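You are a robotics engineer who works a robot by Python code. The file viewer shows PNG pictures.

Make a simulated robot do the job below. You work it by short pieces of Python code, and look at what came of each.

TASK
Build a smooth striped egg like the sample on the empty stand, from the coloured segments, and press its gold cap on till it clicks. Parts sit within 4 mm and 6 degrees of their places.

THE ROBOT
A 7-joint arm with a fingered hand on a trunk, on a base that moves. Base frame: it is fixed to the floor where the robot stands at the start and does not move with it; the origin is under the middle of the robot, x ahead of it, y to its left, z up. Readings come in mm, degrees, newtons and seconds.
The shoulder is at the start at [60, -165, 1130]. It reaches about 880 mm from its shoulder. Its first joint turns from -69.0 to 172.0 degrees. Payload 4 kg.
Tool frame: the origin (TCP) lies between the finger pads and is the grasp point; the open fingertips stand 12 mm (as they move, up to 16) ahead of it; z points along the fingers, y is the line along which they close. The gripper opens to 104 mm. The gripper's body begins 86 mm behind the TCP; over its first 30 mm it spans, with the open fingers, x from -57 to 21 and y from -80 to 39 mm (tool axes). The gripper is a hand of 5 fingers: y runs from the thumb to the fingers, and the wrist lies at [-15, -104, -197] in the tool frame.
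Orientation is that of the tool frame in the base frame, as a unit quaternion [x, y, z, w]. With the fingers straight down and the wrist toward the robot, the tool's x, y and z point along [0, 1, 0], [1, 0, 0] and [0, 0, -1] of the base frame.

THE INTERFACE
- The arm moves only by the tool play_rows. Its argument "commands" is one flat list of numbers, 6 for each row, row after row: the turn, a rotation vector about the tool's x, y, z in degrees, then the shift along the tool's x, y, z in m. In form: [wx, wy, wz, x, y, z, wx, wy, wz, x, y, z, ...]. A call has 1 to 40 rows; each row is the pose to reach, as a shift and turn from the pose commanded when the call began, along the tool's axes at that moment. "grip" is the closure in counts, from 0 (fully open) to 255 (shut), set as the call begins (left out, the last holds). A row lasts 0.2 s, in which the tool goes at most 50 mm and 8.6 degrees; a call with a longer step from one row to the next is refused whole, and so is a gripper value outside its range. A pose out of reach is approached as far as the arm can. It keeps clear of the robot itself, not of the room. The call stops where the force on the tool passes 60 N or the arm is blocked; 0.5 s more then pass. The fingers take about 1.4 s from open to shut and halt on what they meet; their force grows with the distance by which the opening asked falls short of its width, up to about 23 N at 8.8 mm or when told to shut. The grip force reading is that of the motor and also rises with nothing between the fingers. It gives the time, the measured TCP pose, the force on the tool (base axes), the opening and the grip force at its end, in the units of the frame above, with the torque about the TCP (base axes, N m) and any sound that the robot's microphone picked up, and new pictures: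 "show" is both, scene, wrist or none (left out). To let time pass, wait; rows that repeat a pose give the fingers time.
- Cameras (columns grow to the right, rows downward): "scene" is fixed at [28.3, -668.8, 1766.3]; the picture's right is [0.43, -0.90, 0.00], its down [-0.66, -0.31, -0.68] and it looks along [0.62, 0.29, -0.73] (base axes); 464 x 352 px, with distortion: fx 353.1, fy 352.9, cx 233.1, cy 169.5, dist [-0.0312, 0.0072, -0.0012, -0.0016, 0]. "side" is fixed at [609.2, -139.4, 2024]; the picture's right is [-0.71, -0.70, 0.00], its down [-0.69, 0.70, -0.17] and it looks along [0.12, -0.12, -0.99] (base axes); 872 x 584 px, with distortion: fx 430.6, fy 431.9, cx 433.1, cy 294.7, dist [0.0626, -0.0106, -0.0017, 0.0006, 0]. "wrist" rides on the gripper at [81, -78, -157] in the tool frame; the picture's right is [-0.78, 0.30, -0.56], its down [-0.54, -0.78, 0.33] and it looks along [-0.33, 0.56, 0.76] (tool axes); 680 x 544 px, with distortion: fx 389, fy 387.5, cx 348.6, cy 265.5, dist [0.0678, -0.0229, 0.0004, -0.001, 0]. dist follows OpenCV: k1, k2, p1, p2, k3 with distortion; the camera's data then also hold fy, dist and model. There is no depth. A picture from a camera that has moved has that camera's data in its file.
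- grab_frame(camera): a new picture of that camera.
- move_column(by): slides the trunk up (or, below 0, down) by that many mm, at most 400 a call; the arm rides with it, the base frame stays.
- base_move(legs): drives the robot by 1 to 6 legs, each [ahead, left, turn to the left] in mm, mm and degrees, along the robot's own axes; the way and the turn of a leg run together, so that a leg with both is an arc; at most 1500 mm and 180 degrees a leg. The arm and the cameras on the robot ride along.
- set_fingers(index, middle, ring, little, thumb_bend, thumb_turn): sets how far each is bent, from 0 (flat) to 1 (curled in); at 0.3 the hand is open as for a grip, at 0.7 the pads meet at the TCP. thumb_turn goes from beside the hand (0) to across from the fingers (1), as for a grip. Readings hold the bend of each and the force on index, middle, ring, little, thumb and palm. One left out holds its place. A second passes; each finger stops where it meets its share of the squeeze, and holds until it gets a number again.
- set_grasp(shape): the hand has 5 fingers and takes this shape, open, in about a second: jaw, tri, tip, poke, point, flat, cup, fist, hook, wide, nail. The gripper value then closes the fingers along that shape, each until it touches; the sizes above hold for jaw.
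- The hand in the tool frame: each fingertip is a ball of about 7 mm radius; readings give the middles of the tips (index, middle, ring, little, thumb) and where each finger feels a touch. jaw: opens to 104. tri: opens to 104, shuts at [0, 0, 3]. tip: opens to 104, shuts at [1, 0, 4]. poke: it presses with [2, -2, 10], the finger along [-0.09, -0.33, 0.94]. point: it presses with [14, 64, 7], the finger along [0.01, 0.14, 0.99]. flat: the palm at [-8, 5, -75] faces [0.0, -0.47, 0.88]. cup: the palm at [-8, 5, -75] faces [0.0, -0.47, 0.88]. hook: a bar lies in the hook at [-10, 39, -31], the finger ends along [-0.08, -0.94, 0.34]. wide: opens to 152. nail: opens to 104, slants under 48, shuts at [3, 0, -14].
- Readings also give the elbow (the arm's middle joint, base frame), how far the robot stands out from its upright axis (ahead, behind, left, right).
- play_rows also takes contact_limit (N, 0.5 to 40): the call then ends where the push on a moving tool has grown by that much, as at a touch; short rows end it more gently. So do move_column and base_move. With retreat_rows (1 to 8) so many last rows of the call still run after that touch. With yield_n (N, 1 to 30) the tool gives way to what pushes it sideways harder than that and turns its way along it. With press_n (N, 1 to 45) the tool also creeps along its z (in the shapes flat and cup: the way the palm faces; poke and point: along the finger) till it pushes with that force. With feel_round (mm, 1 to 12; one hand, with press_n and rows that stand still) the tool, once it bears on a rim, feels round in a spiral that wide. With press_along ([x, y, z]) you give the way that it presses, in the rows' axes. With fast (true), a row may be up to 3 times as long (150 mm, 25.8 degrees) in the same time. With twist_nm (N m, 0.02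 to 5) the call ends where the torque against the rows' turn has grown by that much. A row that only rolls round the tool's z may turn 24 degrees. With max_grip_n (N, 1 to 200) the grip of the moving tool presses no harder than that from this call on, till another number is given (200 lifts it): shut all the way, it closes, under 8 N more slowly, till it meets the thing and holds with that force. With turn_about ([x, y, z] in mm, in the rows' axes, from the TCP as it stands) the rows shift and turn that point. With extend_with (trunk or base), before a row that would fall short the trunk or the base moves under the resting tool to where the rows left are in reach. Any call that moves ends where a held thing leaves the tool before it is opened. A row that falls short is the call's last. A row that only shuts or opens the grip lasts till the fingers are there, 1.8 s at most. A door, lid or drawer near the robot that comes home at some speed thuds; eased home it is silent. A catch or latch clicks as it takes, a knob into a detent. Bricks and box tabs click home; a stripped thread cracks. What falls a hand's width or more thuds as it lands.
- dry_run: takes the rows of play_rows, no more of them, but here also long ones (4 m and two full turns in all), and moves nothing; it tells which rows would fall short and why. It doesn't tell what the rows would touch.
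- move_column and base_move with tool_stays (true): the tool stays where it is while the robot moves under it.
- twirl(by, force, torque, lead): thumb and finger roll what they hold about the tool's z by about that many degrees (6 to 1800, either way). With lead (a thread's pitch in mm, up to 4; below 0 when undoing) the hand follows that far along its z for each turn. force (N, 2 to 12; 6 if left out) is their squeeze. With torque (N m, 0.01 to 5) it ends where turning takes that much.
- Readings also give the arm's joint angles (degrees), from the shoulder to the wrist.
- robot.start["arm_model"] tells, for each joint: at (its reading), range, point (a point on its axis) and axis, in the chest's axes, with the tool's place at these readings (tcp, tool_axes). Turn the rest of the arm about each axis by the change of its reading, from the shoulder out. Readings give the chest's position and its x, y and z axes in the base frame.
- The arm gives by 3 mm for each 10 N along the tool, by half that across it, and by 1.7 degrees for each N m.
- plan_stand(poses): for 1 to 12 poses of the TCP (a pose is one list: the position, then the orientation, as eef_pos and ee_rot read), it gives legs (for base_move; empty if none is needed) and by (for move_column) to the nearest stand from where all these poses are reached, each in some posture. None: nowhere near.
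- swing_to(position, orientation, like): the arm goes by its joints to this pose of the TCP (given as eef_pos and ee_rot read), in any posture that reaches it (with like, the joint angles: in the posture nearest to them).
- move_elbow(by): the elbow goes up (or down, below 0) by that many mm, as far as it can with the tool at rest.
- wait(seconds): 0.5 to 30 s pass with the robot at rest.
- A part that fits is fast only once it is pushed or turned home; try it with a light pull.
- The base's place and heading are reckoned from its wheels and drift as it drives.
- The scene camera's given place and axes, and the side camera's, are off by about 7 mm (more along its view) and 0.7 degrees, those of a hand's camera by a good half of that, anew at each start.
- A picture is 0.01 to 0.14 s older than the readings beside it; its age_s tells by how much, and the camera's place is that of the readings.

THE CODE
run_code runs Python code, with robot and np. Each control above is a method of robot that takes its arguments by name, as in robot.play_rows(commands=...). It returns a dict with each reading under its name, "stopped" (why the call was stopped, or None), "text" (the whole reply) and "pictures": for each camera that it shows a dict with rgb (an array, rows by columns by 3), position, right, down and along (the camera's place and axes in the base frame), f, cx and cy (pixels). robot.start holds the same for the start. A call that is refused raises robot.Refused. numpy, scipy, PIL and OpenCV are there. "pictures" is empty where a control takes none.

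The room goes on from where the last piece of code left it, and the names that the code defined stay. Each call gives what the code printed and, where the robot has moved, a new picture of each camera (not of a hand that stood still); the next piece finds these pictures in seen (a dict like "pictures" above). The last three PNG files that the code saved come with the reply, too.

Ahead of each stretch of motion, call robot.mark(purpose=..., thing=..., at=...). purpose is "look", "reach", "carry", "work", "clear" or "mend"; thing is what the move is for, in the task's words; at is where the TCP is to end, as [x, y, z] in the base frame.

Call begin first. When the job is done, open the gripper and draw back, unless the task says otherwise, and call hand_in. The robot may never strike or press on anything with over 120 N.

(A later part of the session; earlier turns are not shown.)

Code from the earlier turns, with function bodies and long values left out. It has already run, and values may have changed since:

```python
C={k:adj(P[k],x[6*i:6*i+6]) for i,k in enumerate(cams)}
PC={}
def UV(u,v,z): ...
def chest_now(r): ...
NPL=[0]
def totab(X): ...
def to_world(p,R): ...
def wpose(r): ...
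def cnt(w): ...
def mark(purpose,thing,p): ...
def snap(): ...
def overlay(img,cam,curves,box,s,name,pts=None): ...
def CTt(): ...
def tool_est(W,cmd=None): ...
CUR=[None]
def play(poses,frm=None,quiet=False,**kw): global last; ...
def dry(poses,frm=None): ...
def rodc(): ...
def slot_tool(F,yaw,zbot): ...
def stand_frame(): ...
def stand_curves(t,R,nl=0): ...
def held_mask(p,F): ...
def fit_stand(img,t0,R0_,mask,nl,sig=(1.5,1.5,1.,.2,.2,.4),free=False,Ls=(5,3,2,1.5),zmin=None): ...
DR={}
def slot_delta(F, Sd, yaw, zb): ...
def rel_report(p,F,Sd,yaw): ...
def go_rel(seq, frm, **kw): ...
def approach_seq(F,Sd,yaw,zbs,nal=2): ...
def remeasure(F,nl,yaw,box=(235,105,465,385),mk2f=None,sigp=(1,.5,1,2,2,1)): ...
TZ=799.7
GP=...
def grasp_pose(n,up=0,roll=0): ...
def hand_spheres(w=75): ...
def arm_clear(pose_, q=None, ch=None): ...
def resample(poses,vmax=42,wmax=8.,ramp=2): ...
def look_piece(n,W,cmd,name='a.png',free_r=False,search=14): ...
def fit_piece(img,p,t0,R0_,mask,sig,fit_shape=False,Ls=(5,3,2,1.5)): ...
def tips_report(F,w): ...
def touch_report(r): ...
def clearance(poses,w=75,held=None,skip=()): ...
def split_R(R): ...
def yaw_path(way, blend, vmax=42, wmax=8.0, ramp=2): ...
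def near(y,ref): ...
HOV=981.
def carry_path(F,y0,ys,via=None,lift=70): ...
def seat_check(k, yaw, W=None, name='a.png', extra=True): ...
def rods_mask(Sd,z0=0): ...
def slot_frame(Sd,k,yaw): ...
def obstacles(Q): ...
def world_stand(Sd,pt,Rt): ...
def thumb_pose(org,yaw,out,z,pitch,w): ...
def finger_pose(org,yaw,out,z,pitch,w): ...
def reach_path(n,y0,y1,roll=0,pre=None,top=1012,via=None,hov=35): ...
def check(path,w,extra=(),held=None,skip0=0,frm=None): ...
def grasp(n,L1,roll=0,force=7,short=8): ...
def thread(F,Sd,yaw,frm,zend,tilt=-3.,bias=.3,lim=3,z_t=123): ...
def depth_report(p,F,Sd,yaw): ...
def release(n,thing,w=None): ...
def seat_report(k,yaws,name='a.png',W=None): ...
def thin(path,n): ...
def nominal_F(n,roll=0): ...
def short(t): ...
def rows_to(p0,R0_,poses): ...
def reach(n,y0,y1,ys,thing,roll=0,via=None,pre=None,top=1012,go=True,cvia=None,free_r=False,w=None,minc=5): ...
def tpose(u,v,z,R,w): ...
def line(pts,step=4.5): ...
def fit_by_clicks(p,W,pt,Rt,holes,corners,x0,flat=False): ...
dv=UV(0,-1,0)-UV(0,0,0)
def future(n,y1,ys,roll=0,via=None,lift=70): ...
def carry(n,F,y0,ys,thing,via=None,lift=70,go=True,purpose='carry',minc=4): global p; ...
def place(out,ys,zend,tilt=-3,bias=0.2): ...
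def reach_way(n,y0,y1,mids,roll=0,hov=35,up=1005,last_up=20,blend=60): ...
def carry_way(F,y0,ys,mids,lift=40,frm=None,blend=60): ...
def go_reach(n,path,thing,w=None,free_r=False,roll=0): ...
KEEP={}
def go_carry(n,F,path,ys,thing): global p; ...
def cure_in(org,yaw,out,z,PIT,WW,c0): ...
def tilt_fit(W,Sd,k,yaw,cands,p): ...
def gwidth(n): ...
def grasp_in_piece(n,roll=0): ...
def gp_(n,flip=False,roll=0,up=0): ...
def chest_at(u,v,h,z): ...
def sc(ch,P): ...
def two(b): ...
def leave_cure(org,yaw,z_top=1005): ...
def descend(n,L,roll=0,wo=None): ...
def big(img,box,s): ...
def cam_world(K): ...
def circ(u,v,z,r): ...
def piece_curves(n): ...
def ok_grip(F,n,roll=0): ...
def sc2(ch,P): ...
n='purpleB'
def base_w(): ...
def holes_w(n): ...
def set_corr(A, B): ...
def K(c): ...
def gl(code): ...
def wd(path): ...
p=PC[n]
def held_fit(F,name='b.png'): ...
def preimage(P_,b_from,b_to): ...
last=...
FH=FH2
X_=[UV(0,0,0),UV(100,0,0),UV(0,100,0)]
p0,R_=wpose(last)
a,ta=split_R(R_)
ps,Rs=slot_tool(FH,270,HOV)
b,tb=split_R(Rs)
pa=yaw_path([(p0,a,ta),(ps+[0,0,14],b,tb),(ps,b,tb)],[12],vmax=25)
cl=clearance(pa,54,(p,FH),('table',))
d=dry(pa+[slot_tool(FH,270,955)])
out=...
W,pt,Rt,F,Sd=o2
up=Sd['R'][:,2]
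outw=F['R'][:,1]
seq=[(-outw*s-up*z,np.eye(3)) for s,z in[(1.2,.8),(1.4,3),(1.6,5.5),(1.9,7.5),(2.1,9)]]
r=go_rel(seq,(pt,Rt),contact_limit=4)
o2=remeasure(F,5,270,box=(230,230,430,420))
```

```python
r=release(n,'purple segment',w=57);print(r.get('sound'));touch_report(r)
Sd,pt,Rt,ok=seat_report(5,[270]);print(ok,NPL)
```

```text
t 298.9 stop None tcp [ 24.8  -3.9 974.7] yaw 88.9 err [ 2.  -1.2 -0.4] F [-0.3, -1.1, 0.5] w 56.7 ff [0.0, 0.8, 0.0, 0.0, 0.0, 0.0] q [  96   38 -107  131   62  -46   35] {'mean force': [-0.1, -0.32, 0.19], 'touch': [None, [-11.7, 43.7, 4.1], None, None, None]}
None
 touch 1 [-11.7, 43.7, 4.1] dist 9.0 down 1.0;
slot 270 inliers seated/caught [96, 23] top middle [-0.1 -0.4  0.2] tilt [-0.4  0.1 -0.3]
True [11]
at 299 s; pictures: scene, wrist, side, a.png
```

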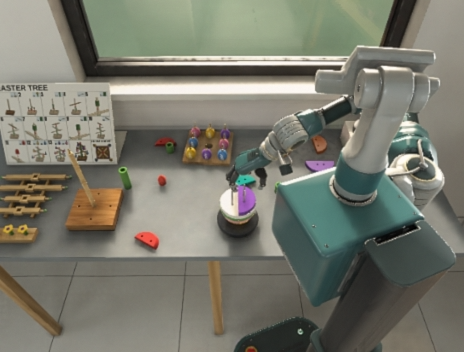

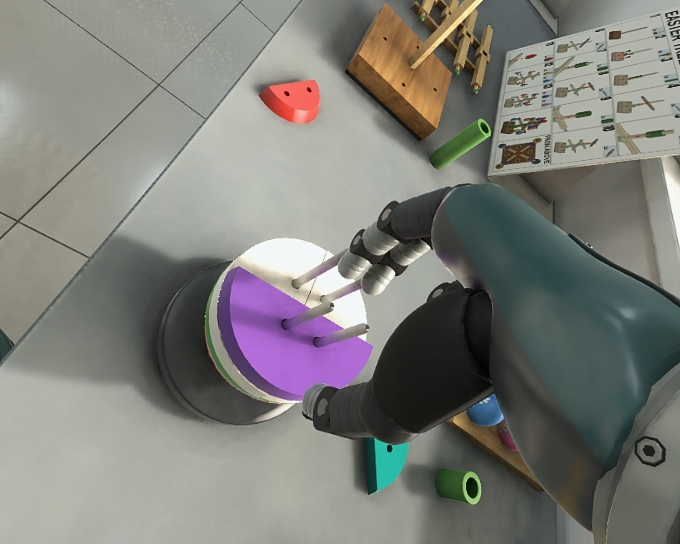

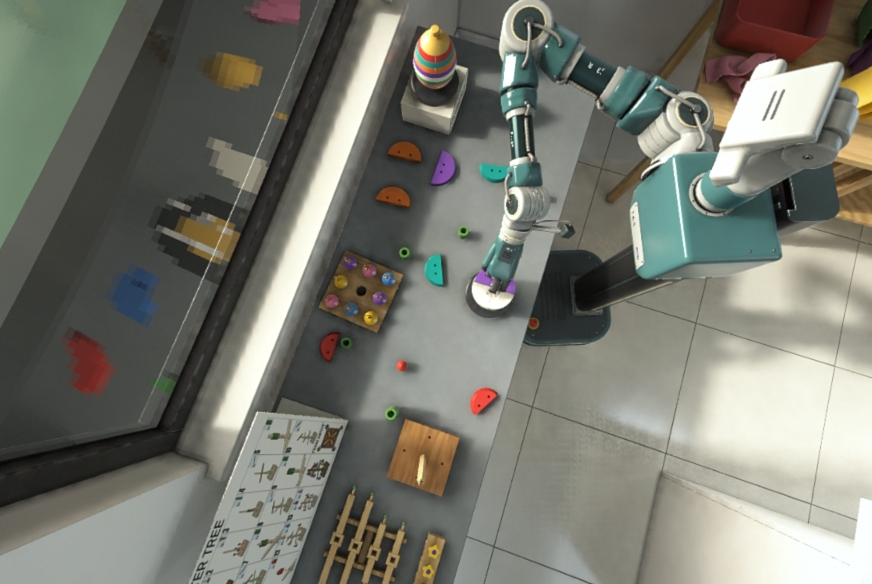

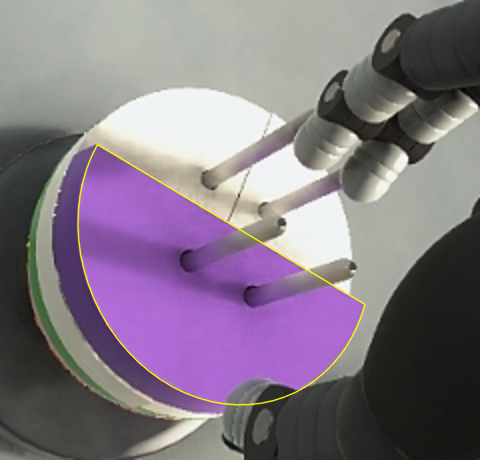

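```python
n='purpleA';PC[n]['gp']=(13.6,10.6)
pa=reach_way(n,90,179,[(200,140,980,145)],last_up=40,up=1005);F0=nominal_F(n)
cl=clearance(pa[2:]+[grasp_pose(n)],68,skip=('table',));pc=carry_way(F0,179,90,[(240,180,930,160),(70,40,0,105)],frm=grasp_pose(n));d=dry(thin(pa,16)+[grasp_pose(n)]+thin(pc,18)+[slot_tool(F0,90,935)])
print(len(pa),cl,len(pc),clearance(pc[2:],55,(PC[n],F0),('table',)),d[:200],min(wd(pa+pc)))
if 'every' in d and min([v[0] for v in cl.values()]+[99])>=10: L1=go_reach(n,pa,'purple segment',w=57)
```

```text
15 {'rods': (16, 'row', 0, 'sph', 0)} 16 {'rods': (11, 'row', 13, 'sph', 34)} every row is in reach 306
t 302.4 stop None tcp [321.3 230.1 851.8] yaw 178.8 err [ 0.8 -4.5  2. ] F [0.0, 0.3, 0.0] w 57.5 ff [0.0, 0.1, 0.0, 0.1, 0.0, 0.0] q [  78   44 -104   59  117 -100 -147] {}
elbow [ 457.   94. 1167.]
purpleA holes 2 shift [-1.5  1.2  0.6] dyaw 0.09 shape [ 0.06  0.02 -0.02] n 104 103 med 0.08 sd [0.17 0.14 0.4 ]
at 302 s; pictures: scene, wrist, side, c.png
```

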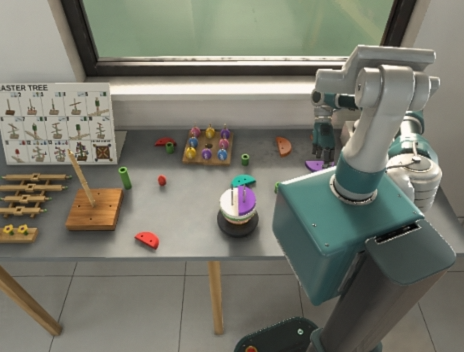

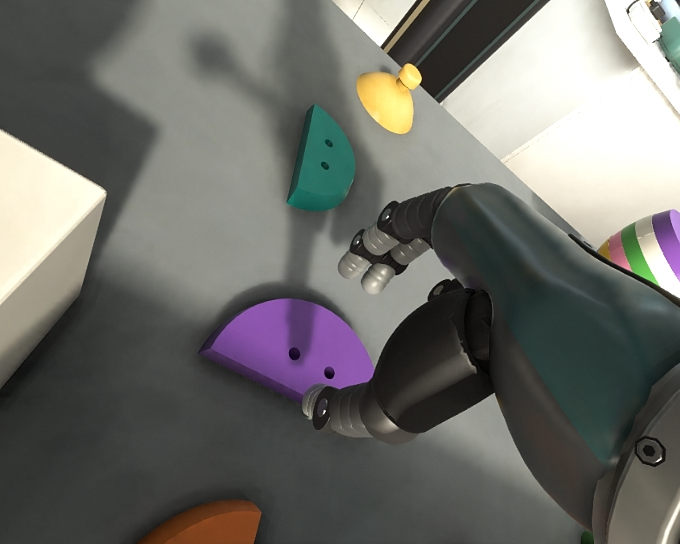

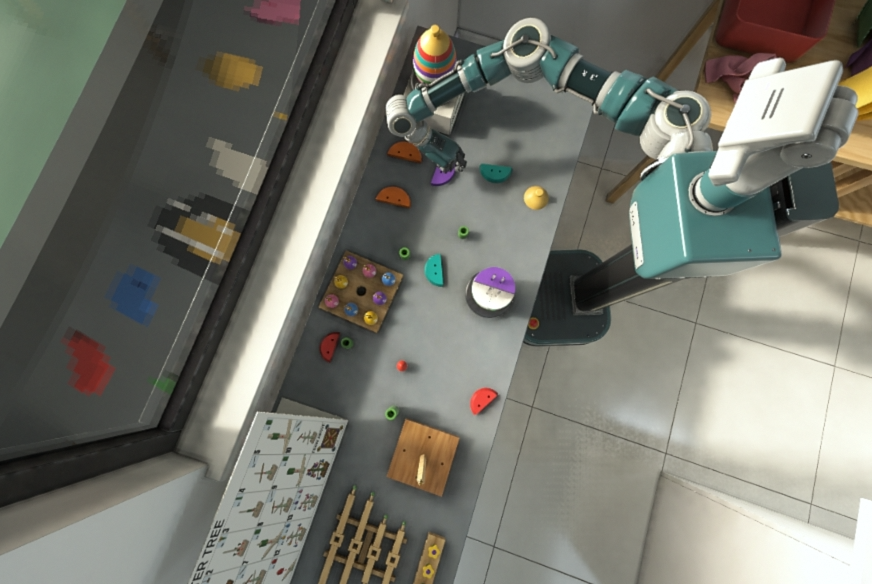

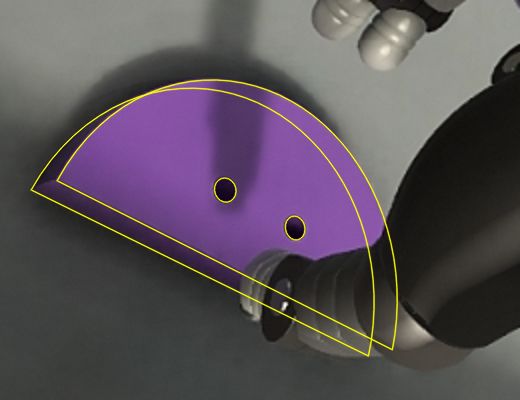

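```python
Wk=snap();KEEP['purpleA_hov']=(Wk,)+tool_est(Wk,CUR[0])
FH=grasp(n,L1,force=10,short=12)
Wk=snap();KEEP['purpleA_low']=(Wk,)+tool_est(Wk,CUR[0])
def tips_in(F): return np.array([F['R'].T@(np.array(last['fingertips'][k])-F['t']) for k in(0,1,4)])
out=o2=None;print(tips_in(FH).round(1))
if FH and ok_grip(FH,n) and tips_in(FH)[:2,2].min()>-.6:
    pc=carry_way(FH,179,90,[(240,180,930,160),(70,40,0,105)]);cl=clearance(pc[2:],55,(PC[n],FH),('table',));d=dry(pc+[slot_tool(FH,90,935)]);print(len(pc),cl,d[:200])
    if 'every' in d and min(v[0] for v in cl.values())>=6:
        out=go_carry(n,FH,pc,90,'purple segment')
        if out: o2=place(out,90,107,tilt=-4.3,bias=-0.4)
```

```text
t 304.9 stop None tcp [315.8 231.3 814.2] yaw 178.9 err [ 0.9 -0.1 -1.1] F [-0.3, -0.1, 0.5] w 66.0 ff [0.0, 0.0, 0.1, 0.1, 0.5, 0.0] q [  74   41 -104   54  116  -98 -149] {'touch': [None, None, None, None, [4.3, -46.0, 12.1]]}
purpleA holes 2 shift [-0.9 -0.6  0.5] dyaw 0.06 shape [0.05 0.01 0.  ] n 103 103 med 0.08 sd [0.16 0.15 0.32]
finger heights [np.float64(13.2), np.float64(13.3), np.float64(10.5)] thumb x,y [ 0.8 -7.9]
t 307.1 stop None tcp [316.1 230.8 813.8] yaw 178.9 err [ 1.4 -0.7 -1.7] F [-0.2, 0.0, 0.0] w 46.9 ff [4.8, 4.3, 0.0, 0.0, 9.2, 0.1] q [  74   41 -103   55  116  -98 -149] {'mean force': [0.21, -0.08, -0.03], 'touch': [[7.3, 26.2, 4.2], [-7.6, 24.9, 4.0], None, None, [-0.6, -27.1, 2.5]]}
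 touch 0 [7.3, 26.2, 4.2] dist 4.0 down 6.0; touch 1 [-7.6, 24.9, 4.0] dist 5.3 down 5.0; touch 4 [-0.6, -27.1, 2.5] dist 4.6 down -8.0;
held [  0.7 -27.1  -1.4] turned [0.6 0.4 0.9] 82 82
finger heights [np.float64(12.8), np.float64(13.0), np.float64(9.9)] thumb x,y [-0.8 -3.1]
[[ 8.  57.3  1.6]
 [-8.9 57.5  1.3]
 [-0.5 -4.2  4.6]]
16 {'rods': (11, 'row', 13, 'sph', 34)} every row is in reach
t 310.6 stop None tcp [-29.2  -1.8 993.9] yaw 90.7 err [-0.   0.9 -1.5] F [0.2, -0.6, -0.7] w 46.8 ff [4.6, 4.4, 0.1, 0.0, 9.0, 0.0] q [ 100   30 -109  125   65  -38   37] {'touch': [[8.2, 25.6, 3.8], [-9.7, 24.5, 4.3], None, None, [0.3, -26.8, 3.1]]}
 touch 0 [8.2, 25.6, 3.8] dist 4.5 down 1.0; touch 1 [-9.7, 24.5, 4.3] dist 5.7 down 8.0; touch 4 [0.3, -26.8, 3.1] dist 4.8 down -1.0;
held [ -0.2 -27.2  -1.2] [4.2 0.2 0.2] 81 80
stand [-0.64 -0.9  -1.1  -0.03  0.1  -0.13  0.01 -0.03] (45, 97) 112 [0.15 0.24 0.57 0.16 0.12 0.16]
holes from tips (along, out, down) [array([-1.22, -0.68, -8.88]), array([-1.22, -0.95, -8.9 ])] tilt [ 0.6  0.  -0.7]
t 313.9 stop None tcp [-27.7  -3.9 955.1] yaw 89.7 err [ 0.  -0.5 -2.5] F [1.0, -0.2, -1.0] w 46.7 ff [4.5, 4.4, 0.0, 0.0, 9.3, 0.1] q [  91   33 -109  126   49  -36   43] {'touch': [[8.4, 25.2, 4.3], [-8.3, 25.0, 4.1], None, None, [-1.1, -26.8, 2.8]]}
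 touch 0 [8.4, 25.2, 4.3] dist 4.9 down 12.0; touch 1 [-8.3, 25.0, 4.1] dist 5.1 down 12.0; touch 4 [-1.1, -26.8, 2.8] dist 5.5 down -14.0;
held [ -0.5 -27.3  -1. ] [4.2 0.  0. ] 82 75
stand [ 0.16 -0.78  0.42 -0.12  0.3   0.69 -0.2   0.08] (38, 54) 68 [0.24 0.31 0.66 0.17 0.15 0.22]
holes from tips (along, out, down) [array([-0.27,  0.36, 31.75]), array([-0.27,  0.7 , 31.8 ])] tilt [-3.9 -0.1  0.8]
hole offsets top [array([-0.2, -0.6]), array([-0.2, -0.3])] bottom [array([-0.3,  0.4]), array([-0.3,  0.7])]
at 314 s; pictures: scene, wrist, side, b.png, a.png
```

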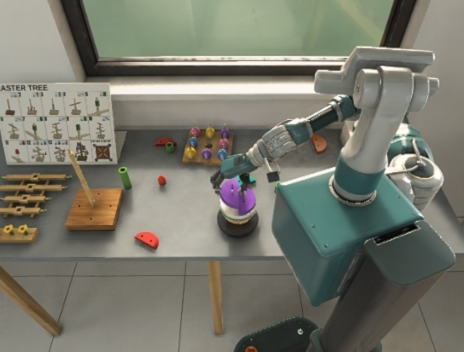

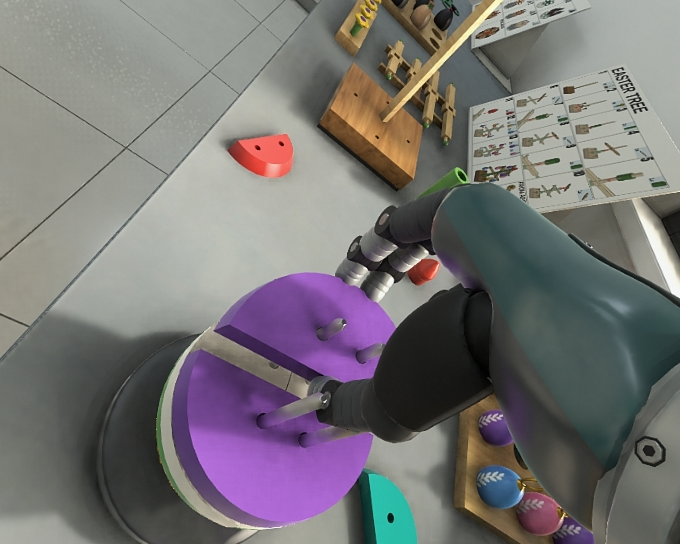

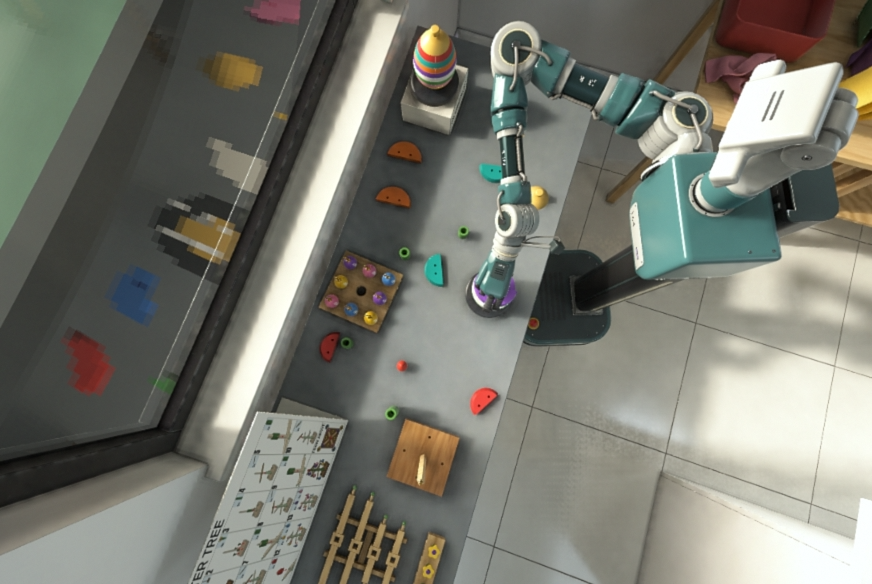

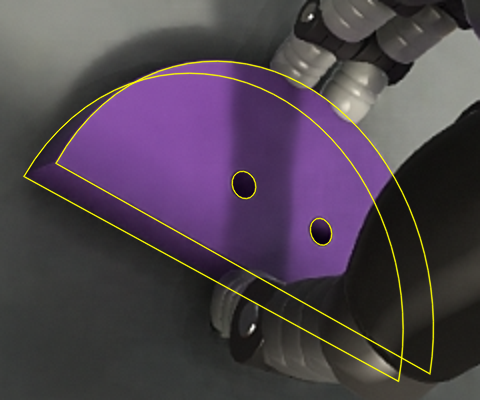

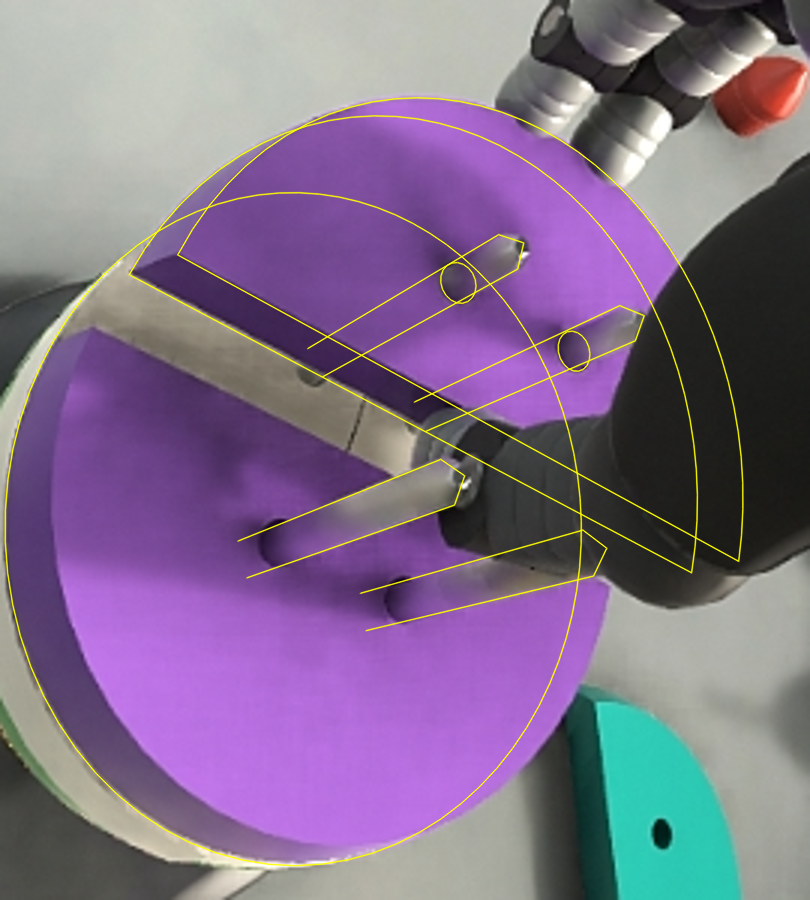

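```python
W,pt,Rt,F,Sd=o2;up=Sd['R'][:,2];outw=F['R'][:,1]
r=go_rel([(-outw*s-up*z,np.eye(3)) for s,z in[(0,3),(.2,6),(.5,8),(.8,9)]],(pt,Rt),contact_limit=2.5);touch_report(r)
r=release(n,'purple segment',w=57);print(r.get('sound'));touch_report(r)
Sd,pt,Rt,ok=seat_report(5,[90,270]);print(ok,NPL)
```

```text
t 315.5 stop stopped in row 4: the force on the tool changed by as much as was asked; the commanded pose now lies on the row's line, as far along as the tool got tcp [-27.   -2.7 948.5] yaw 89.7 err [1.2 0.3 1. ] F [-2.3, 1.9, 0.9] w 46.7 ff [5.4, 5.1, 0.0, 0.0, 9.6, 0.1] q [  90   33 -109  125   48  -36   43] {'touch': [[7.8, 25.8, 4.4], [-9.1, 25.2, 4.7], None, None, [-1.8, -27.4, 2.8]], 'stopped in row 4': "the force on the tool changed by as much as was asked; the commanded pose now lies on the row's line, as far along as the tool got"}
 touch 0 [7.8, 25.8, 4.4] dist 4.3 down 14.0; touch 1 [-9.1, 25.2, 4.7] dist 5.0 down 19.0; touch 4 [-1.8, -27.4, 2.8] dist 5.0 down -14.0;
t 316.9 stop None tcp [-27.3  -2.1 947.1] yaw 89.6 err [ 0.4  0.6 -1.4] F [-0.5, -0.6, -0.1] w 58.0 ff [0.0, 0.1, 0.0, 0.0, 0.5, 0.1] q [  90   33 -109  125   48  -36   43] {'mean force': [-0.77, 0.48, 0.36], 'touch': [None, None, None, None, [-9.3, -41.5, -18.1]]}
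None
 touch 4 [-9.3, -41.5, -18.1] dist 23.8 down -63.0;
slot 90 inliers seated/caught [79, 16] top middle [-0.4 -0.2 -0.2] tilt [ 0.2  0.2 -0.2]
slot 270 inliers seated/caught [98, 19] top middle [-0.3 -0.3 -0.2] tilt [-0.5 -0.3 -0.3]
True [12]
at 317 s; pictures: scene, wrist, side, a.png
```

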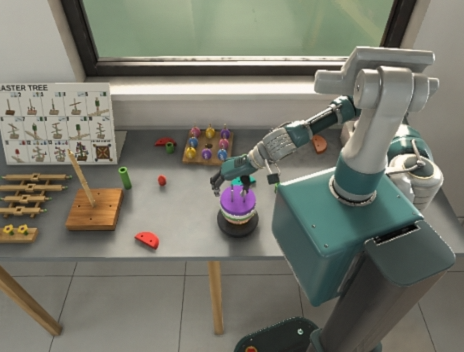

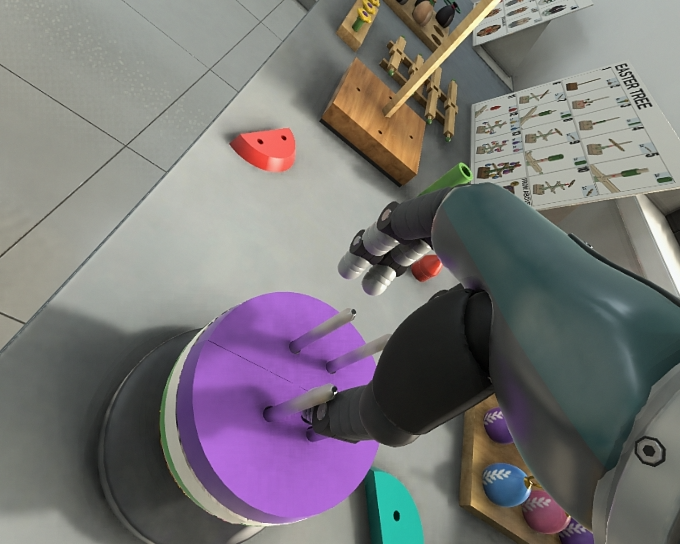

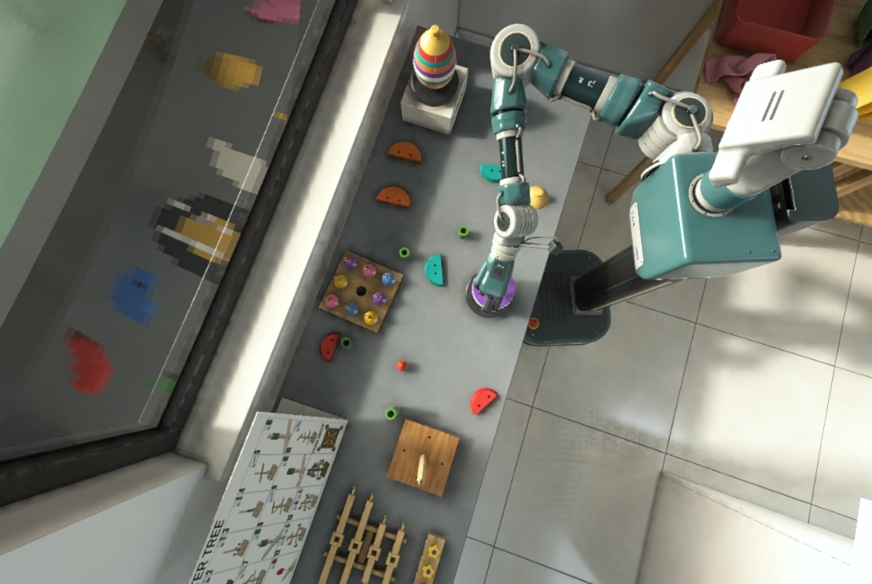

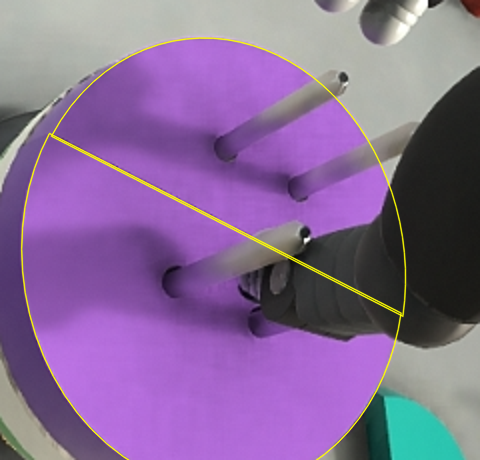

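```python
GP['orange']=(15.6,10.3)
for n_ in('orangeA','orangeB'):
    for roll in(0,2,4,6):
        P_=grasp_pose(n_,0,roll);print(n_,roll,totab(P_[0]+P_[1]@[83,-80,-173]).round(),clearance([P_],66,skip=('table',)),sc(to_world(*chest_now(last)),P_))
ln=lambda v,z:np.array([UV(u,v,z) for u in np.linspace(-300,700,80)])
Kq=KEEP['greenA_hov'];overlay(Kq[0]['rgb'],cam_world(Kq),[ln(455,985)[30:],ln(455,950)[30:],ln(455,TZ)[30:]],(0,0,680,400),1.5 if 0 else 2,'a.png')
Wk=snap();Kq=(Wk,)+tool_est(Wk,CUR[0])
Sx=robot.grab_frame(camera='scene')['pictures']['scene'];overlay(Sx['rgb'],C['scene'],[ln(455,985),ln(455,TZ)],(150,50,400,200),4,'b.png')
Sx=robot.grab_frame(camera='side')['pictures']['side'];overlay(Sx['rgb'],C['side'],[ln(455,985),ln(455,TZ)],(260,0,480,300),4,'c.png')
```

```text
orangeA 0 [235. 438. 980.] {'wall': (-6, 'row', 0, 'sph', 20)} 27
orangeA 2 [236. 432. 982.] {'wall': (0, 'row', 0, 'sph', 20)} 28
orangeA 4 [236. 426. 985.] {'wall': (6, 'row', 0, 'sph', 20)} 28
orangeA 6 [237. 420. 987.] {'wall': (12, 'row', 0, 'sph', 20)} 28
orangeB 0 [ 90. 423. 980.] {'wall': (9, 'row', 0, 'sph', 20)} 22
orangeB 2 [ 90. 417. 982.] {'wall': (15, 'row', 0, 'sph', 20)} 23
orangeB 4 [ 91. 411. 985.] {'wall': (21, 'row', 0, 'sph', 20)} 24
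orangeB 6 [ 91. 405. 987.] {} 24
at 317 s; pictures: a.png, b.png, c.png
```

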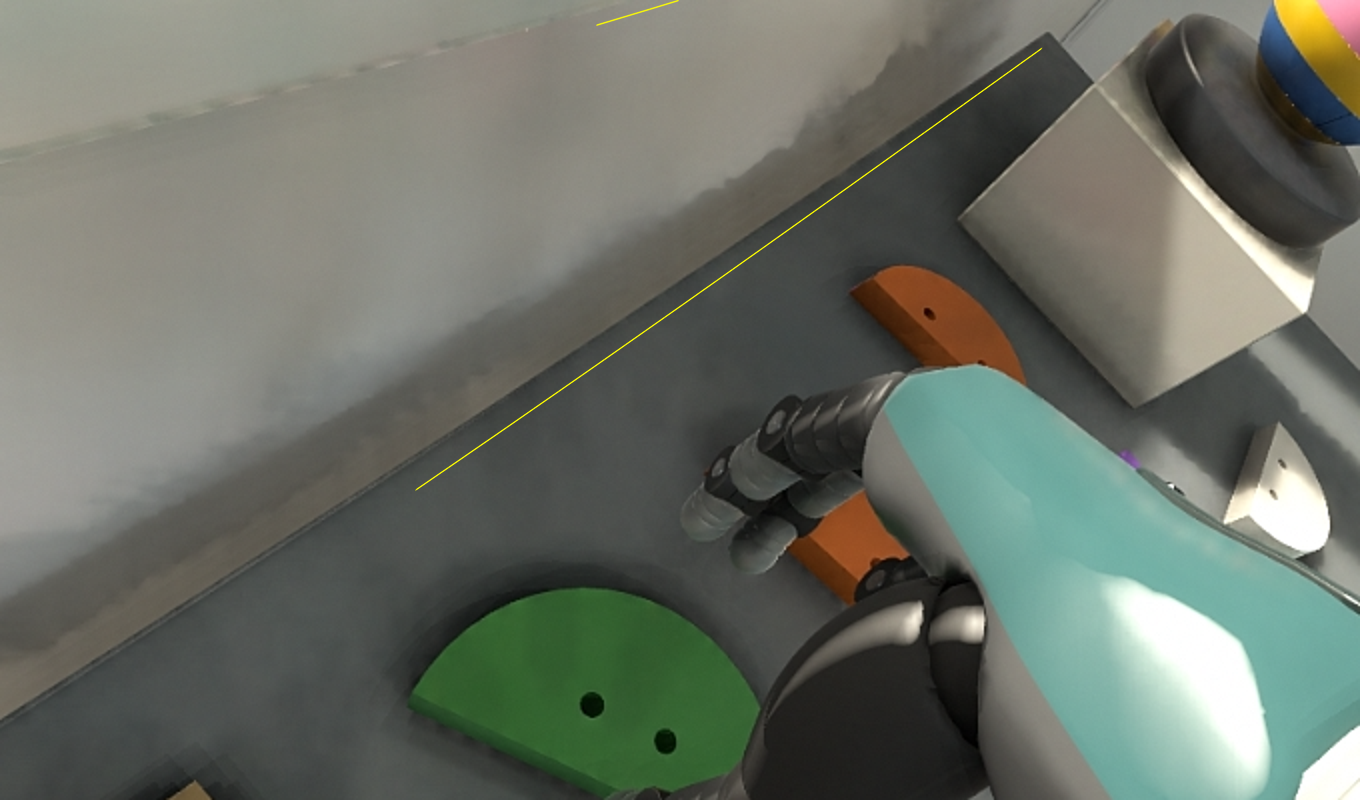

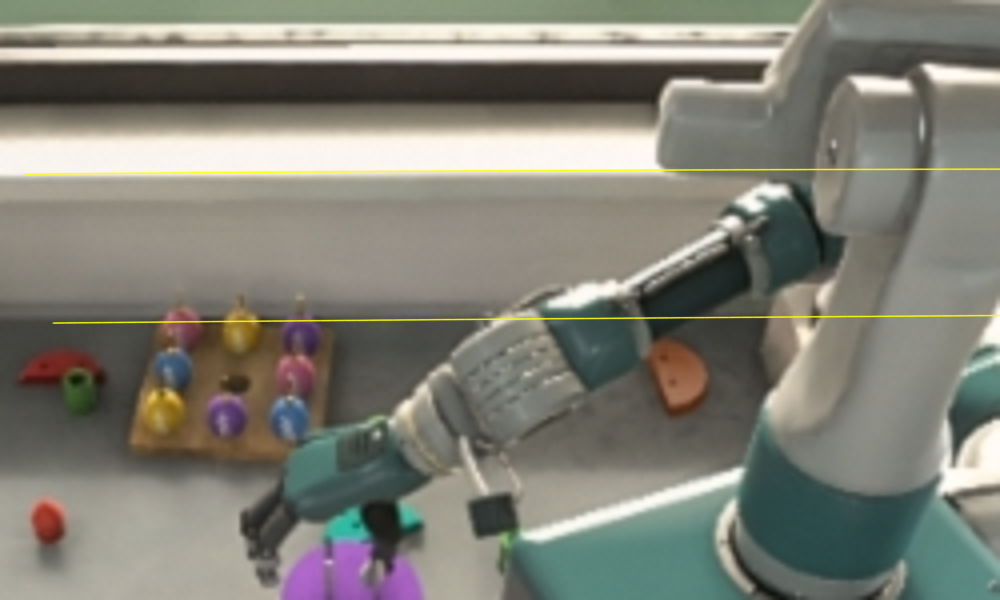

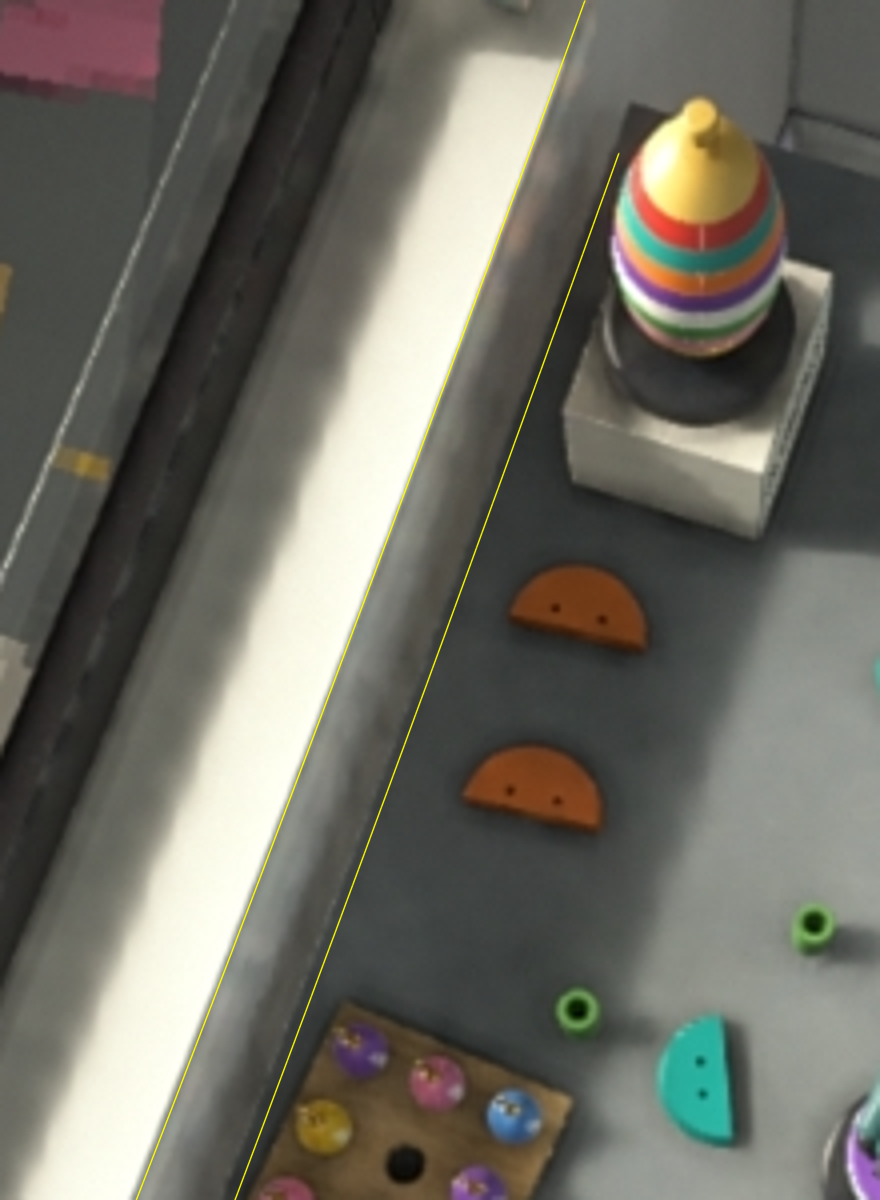

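```python
n='orangeB'
pa=reach_way(n,90,-85,[(70,140,1010,25),(170,300,930,-65)],last_up=30,up=1008,blend=70);F0=nominal_F(n)
cl=clearance(pa[3:],60,skip=('table',));pc=carry_way(F0,-85,0,[(150,260,890,-65),(40,140,0,-15)],lift=25,frm=grasp_pose(n));d=dry(thin(pa,20)+[grasp_pose(n)]+thin(pc,16)+[slot_tool(F0,0,925)])
print(len(pa),cl,[totab(p_).round().tolist() for p_,_ in pa[:4]],len(pc),clearance(pc[2:],55,(PC[n],F0),('table',)),d[:200],min(wd(pa+pc)))
if 'every' in d and min([v[0] for v in cl.values()]+[99])>=10: L1=go_reach(n,pa,'orange segment',w=58,free_r=True);print(PC[n]['dr'],clearance([grasp_pose(n)],63,skip=('table',)))
```

```text
26 {'wall': (21, 'row', 22, 'sph', 20), 'rods': (21, 'row', 0, 'sph', 2)} [[-27.0, -3.0, 962.0], [-27.0, -3.0, 990.0], [-18.0, 10.0, 1008.0], [-6.0, 28.0, 1008.0]] 15 {'rods': (8, 'row', 12, 'sph', 34)} every row is in reach 301
t 323.1 stop None tcp [192.7 349.1 850.6] yaw -84.9 err [-0.3  1.2 -0.1] F [-0.6, 0.0, -0.4] w 57.2 ff [0.0, 0.0, 0.0, 0.0, 0.0, 0.1] q [  76   15 -100   43   60 -102  136] {}
elbow [ 285.  107. 1144.]
orangeB holes 2 shift [-1.3 -0.5  0.4] dyaw -0.2 shape [ 0.03  0.01 -0.01] n 102 102 med 0.09 sd [0.21 0.17 0.51]
0.032201849529091706 {'wall': (10, 'row', 0, 'sph', 20)}
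at 323 s; pictures: scene, wrist, side, c.png
```

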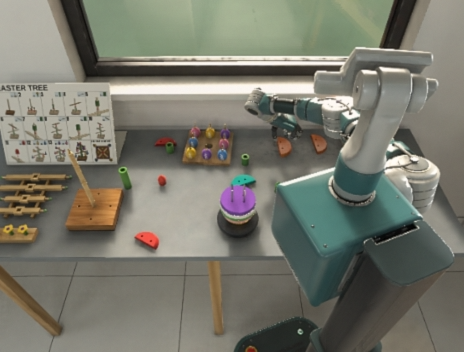

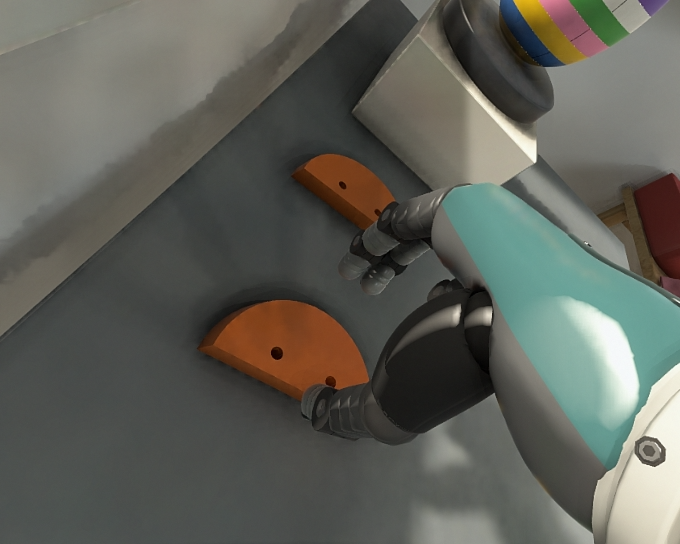

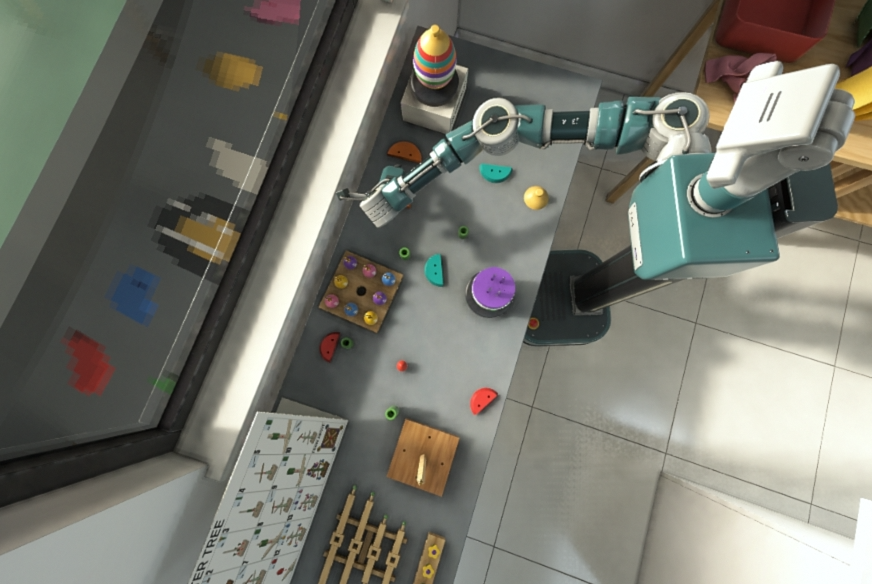

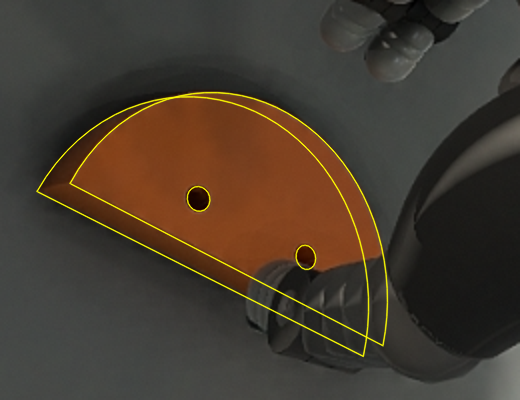

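```python
Wk=snap();KEEP['orangeB_hov']=(Wk,)+tool_est(Wk,CUR[0])
PC['orangeA']['dr']=PC[n]['dr'];DR[7]=PC[n]['dr'];p=PC[n]
FH=grasp(n,L1,force=8,short=14)
if FH: print(tips_in(FH).round(1),[(FH['R'].T@(np.array(t)-FH['t'])).round(1) for t in last['touch'] if t])
```

```text
t 325.3 stop None tcp [192.8 347.2 816.8] yaw -84.9 err [-0.5  0.8  0.8] F [-1.1, 0.5, -0.2] w 61.4 ff [0.0, 0.0, 0.0, 0.0, 0.0, 0.0] q [  73   12 -102   37   61  -98  135] {}
orangeB holes 1 shift [-0.  -0.3 -0. ] dyaw -0.05 shape [-0.02  0.   -0.  ] n 95 94 med 0.09 sd [0.17 0.16 0.37]
finger heights [np.float64(16.6), np.float64(16.8), np.float64(11.3)] thumb x,y [ 0.2 -7. ]
t 327.4 stop None tcp [191.9 348.5 815. ] yaw -84.9 err [ 0.4  2.4 -0.1] F [0.6, 0.6, 0.3] w 44.2 ff [3.3, 4.0, 0.0, 0.0, 6.9, 0.0] q [  73   11 -102   36   61  -98  135] {'mean force': [0.16, 0.04, 0.13], 'touch': [[8.0, 24.0, 4.7], [-8.0, 25.6, 4.9], None, None, [0.1, -23.9, 2.1]]}
 touch 0 [8.0, 24.0, 4.7] dist 5.7 down 8.0; touch 1 [-8.0, 25.6, 4.9] dist 4.9 down 20.0; touch 4 [0.1, -23.9, 2.1] dist 4.9 down -17.0;
held [ -0.7 -24.   -0.6] turned [-0.   0.2  0.2] 72 71
finger heights [np.float64(15.2), np.float64(15.4), np.float64(10.4)] thumb x,y [ 0.6 -4.8]
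[[ 9.4 53.8 -0.4]
 [-8.3 54.4 -1.3]
 [ 1.  -4.3  4.2]] [array([ 9. , 48.2,  0.4]), array([-7. , 49.9,  0.4]), array([0.8, 0.3, 2.7])]
at 327 s; pictures: scene, wrist, side, b.png
```

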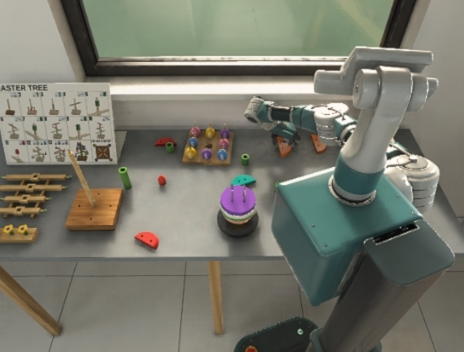

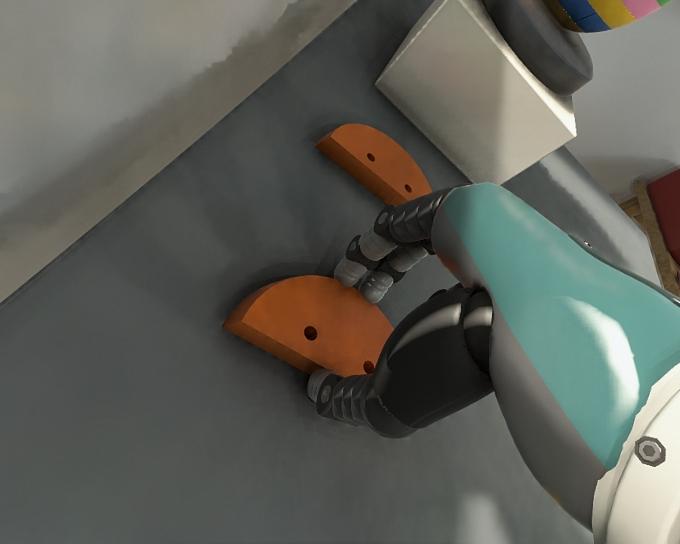

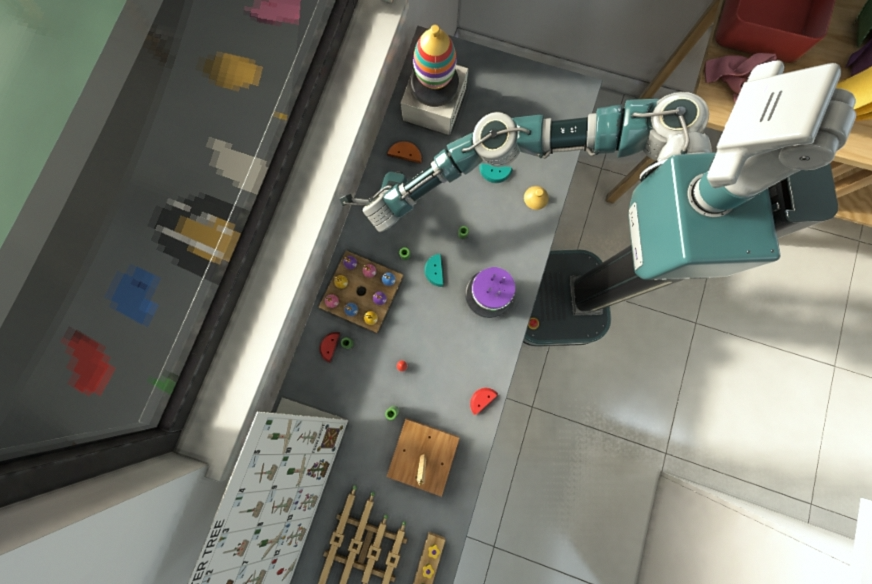

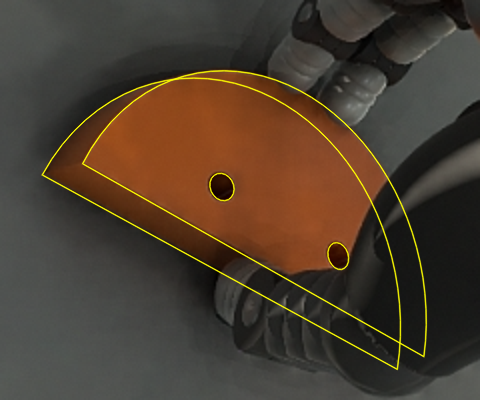

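```python
p0,R_=CUR[0];mark('carry','orange segment',slot_tool(FH,0,925)[0])
r=play([(p0+dv*s+[0,0,z],R_) for s,z in[(0,3),(3,8),(8,13),(8,13)]]);touch_report(r)
FH2=held_fit(FH)
```

```text
t 328.4 stop None tcp [193.7 340.1 828.9] yaw -84.9 err [0.8 0.6 0.8] F [-0.1, -0.6, -0.7] w 43.2 ff [3.3, 3.7, 0.0, 0.0, 7.3, 0.0] q [  74   15 -101   44   61 -100  138] {'touch': [[7.9, 24.0, 5.1], [-8.3, 25.8, 4.4], None, None, [0.5, -24.2, 3.1]]}
 touch 0 [7.9, 24.0, 5.1] dist 4.8 down 14.0; touch 1 [-8.3, 25.8, 4.4] dist 4.6 down 14.0; touch 4 [0.5, -24.2, 3.1] dist 5.9 down -8.0;
held [ -0.9 -24.1  -0.6] moved [-0.3 -0.2  0.1] turned [ 0.7 -1.2  0. ] 72 70 tips [[10.5, 52.9, -1.4], [-8.0, 54.5, -1.9], [2.1, -5.5, 4.5]]
at 328 s; pictures: scene, wrist, side, b.png
```

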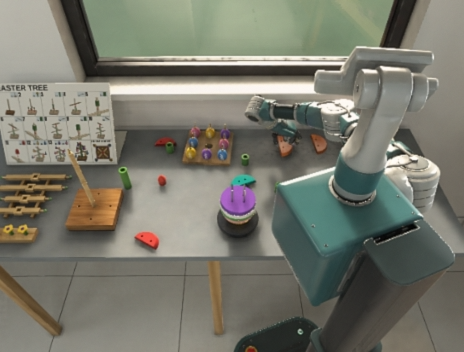

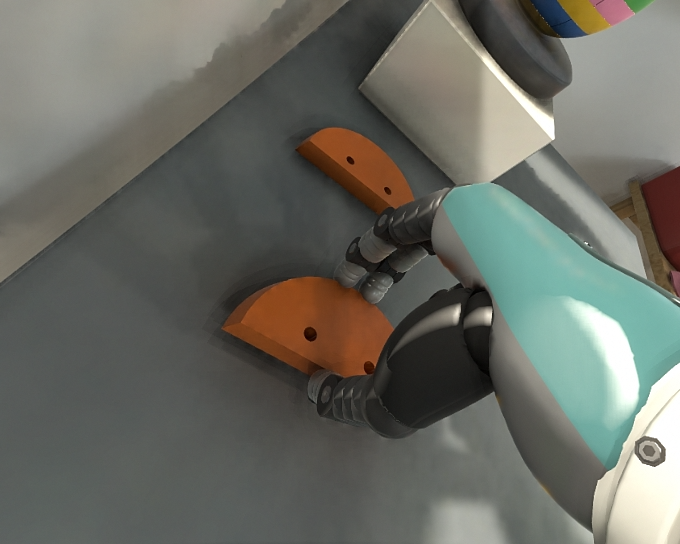

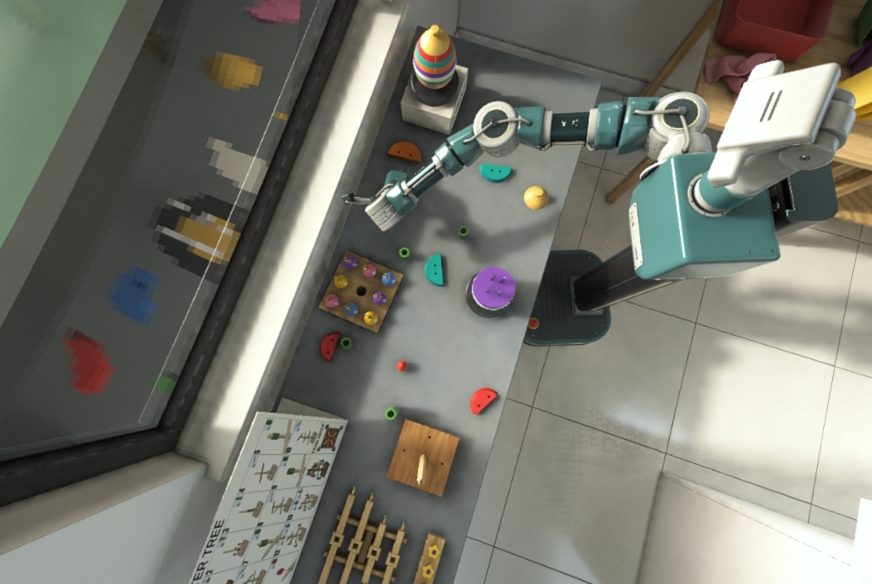

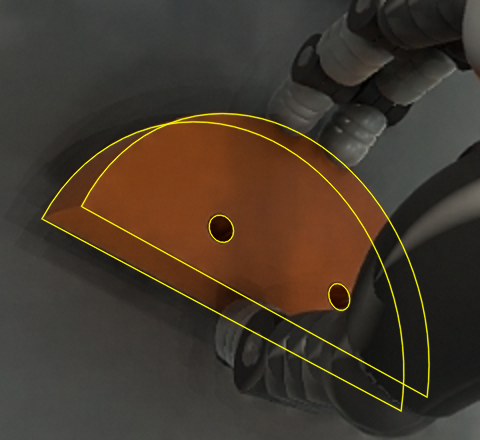

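```python
r=play([CUR[0]]*5,grip=cnt(30),max_grip_n=13);touch_report(r)
FH3=held_fit(FH2)
```

```text
t 329.6 stop None tcp [193.4 340.1 828.7] yaw -84.9 err [0.6 0.9 0.6] F [-0.6, -0.8, -0.7] w 42.6 ff [6.2, 6.4, 0.1, 0.0, 12.6, 0.0] q [  74   14 -101   43   61 -100  138] {'mean force': [-0.29, -0.04, -0.49], 'touch': [[7.7, 24.1, 5.0], [-7.8, 24.7, 4.7], None, None, [-0.3, -24.1, 3.1]]}
 touch 0 [7.7, 24.1, 5.0] dist 4.8 down 13.0; touch 1 [-7.8, 24.7, 4.7] dist 5.3 down 22.0; touch 4 [-0.3, -24.1, 3.1] dist 6.2 down -7.0;
held [ -1.3 -24.3  -0.1] moved [-0.4 -0.2  0.5] turned [-0.3  1.5 -0.5] 71 67 tips [[10.5, 53.1, -1.3], [-6.2, 54.2, -2.8], [2.4, -5.4, 4.0]]
at 330 s; pictures: scene, wrist, side, b.png
```

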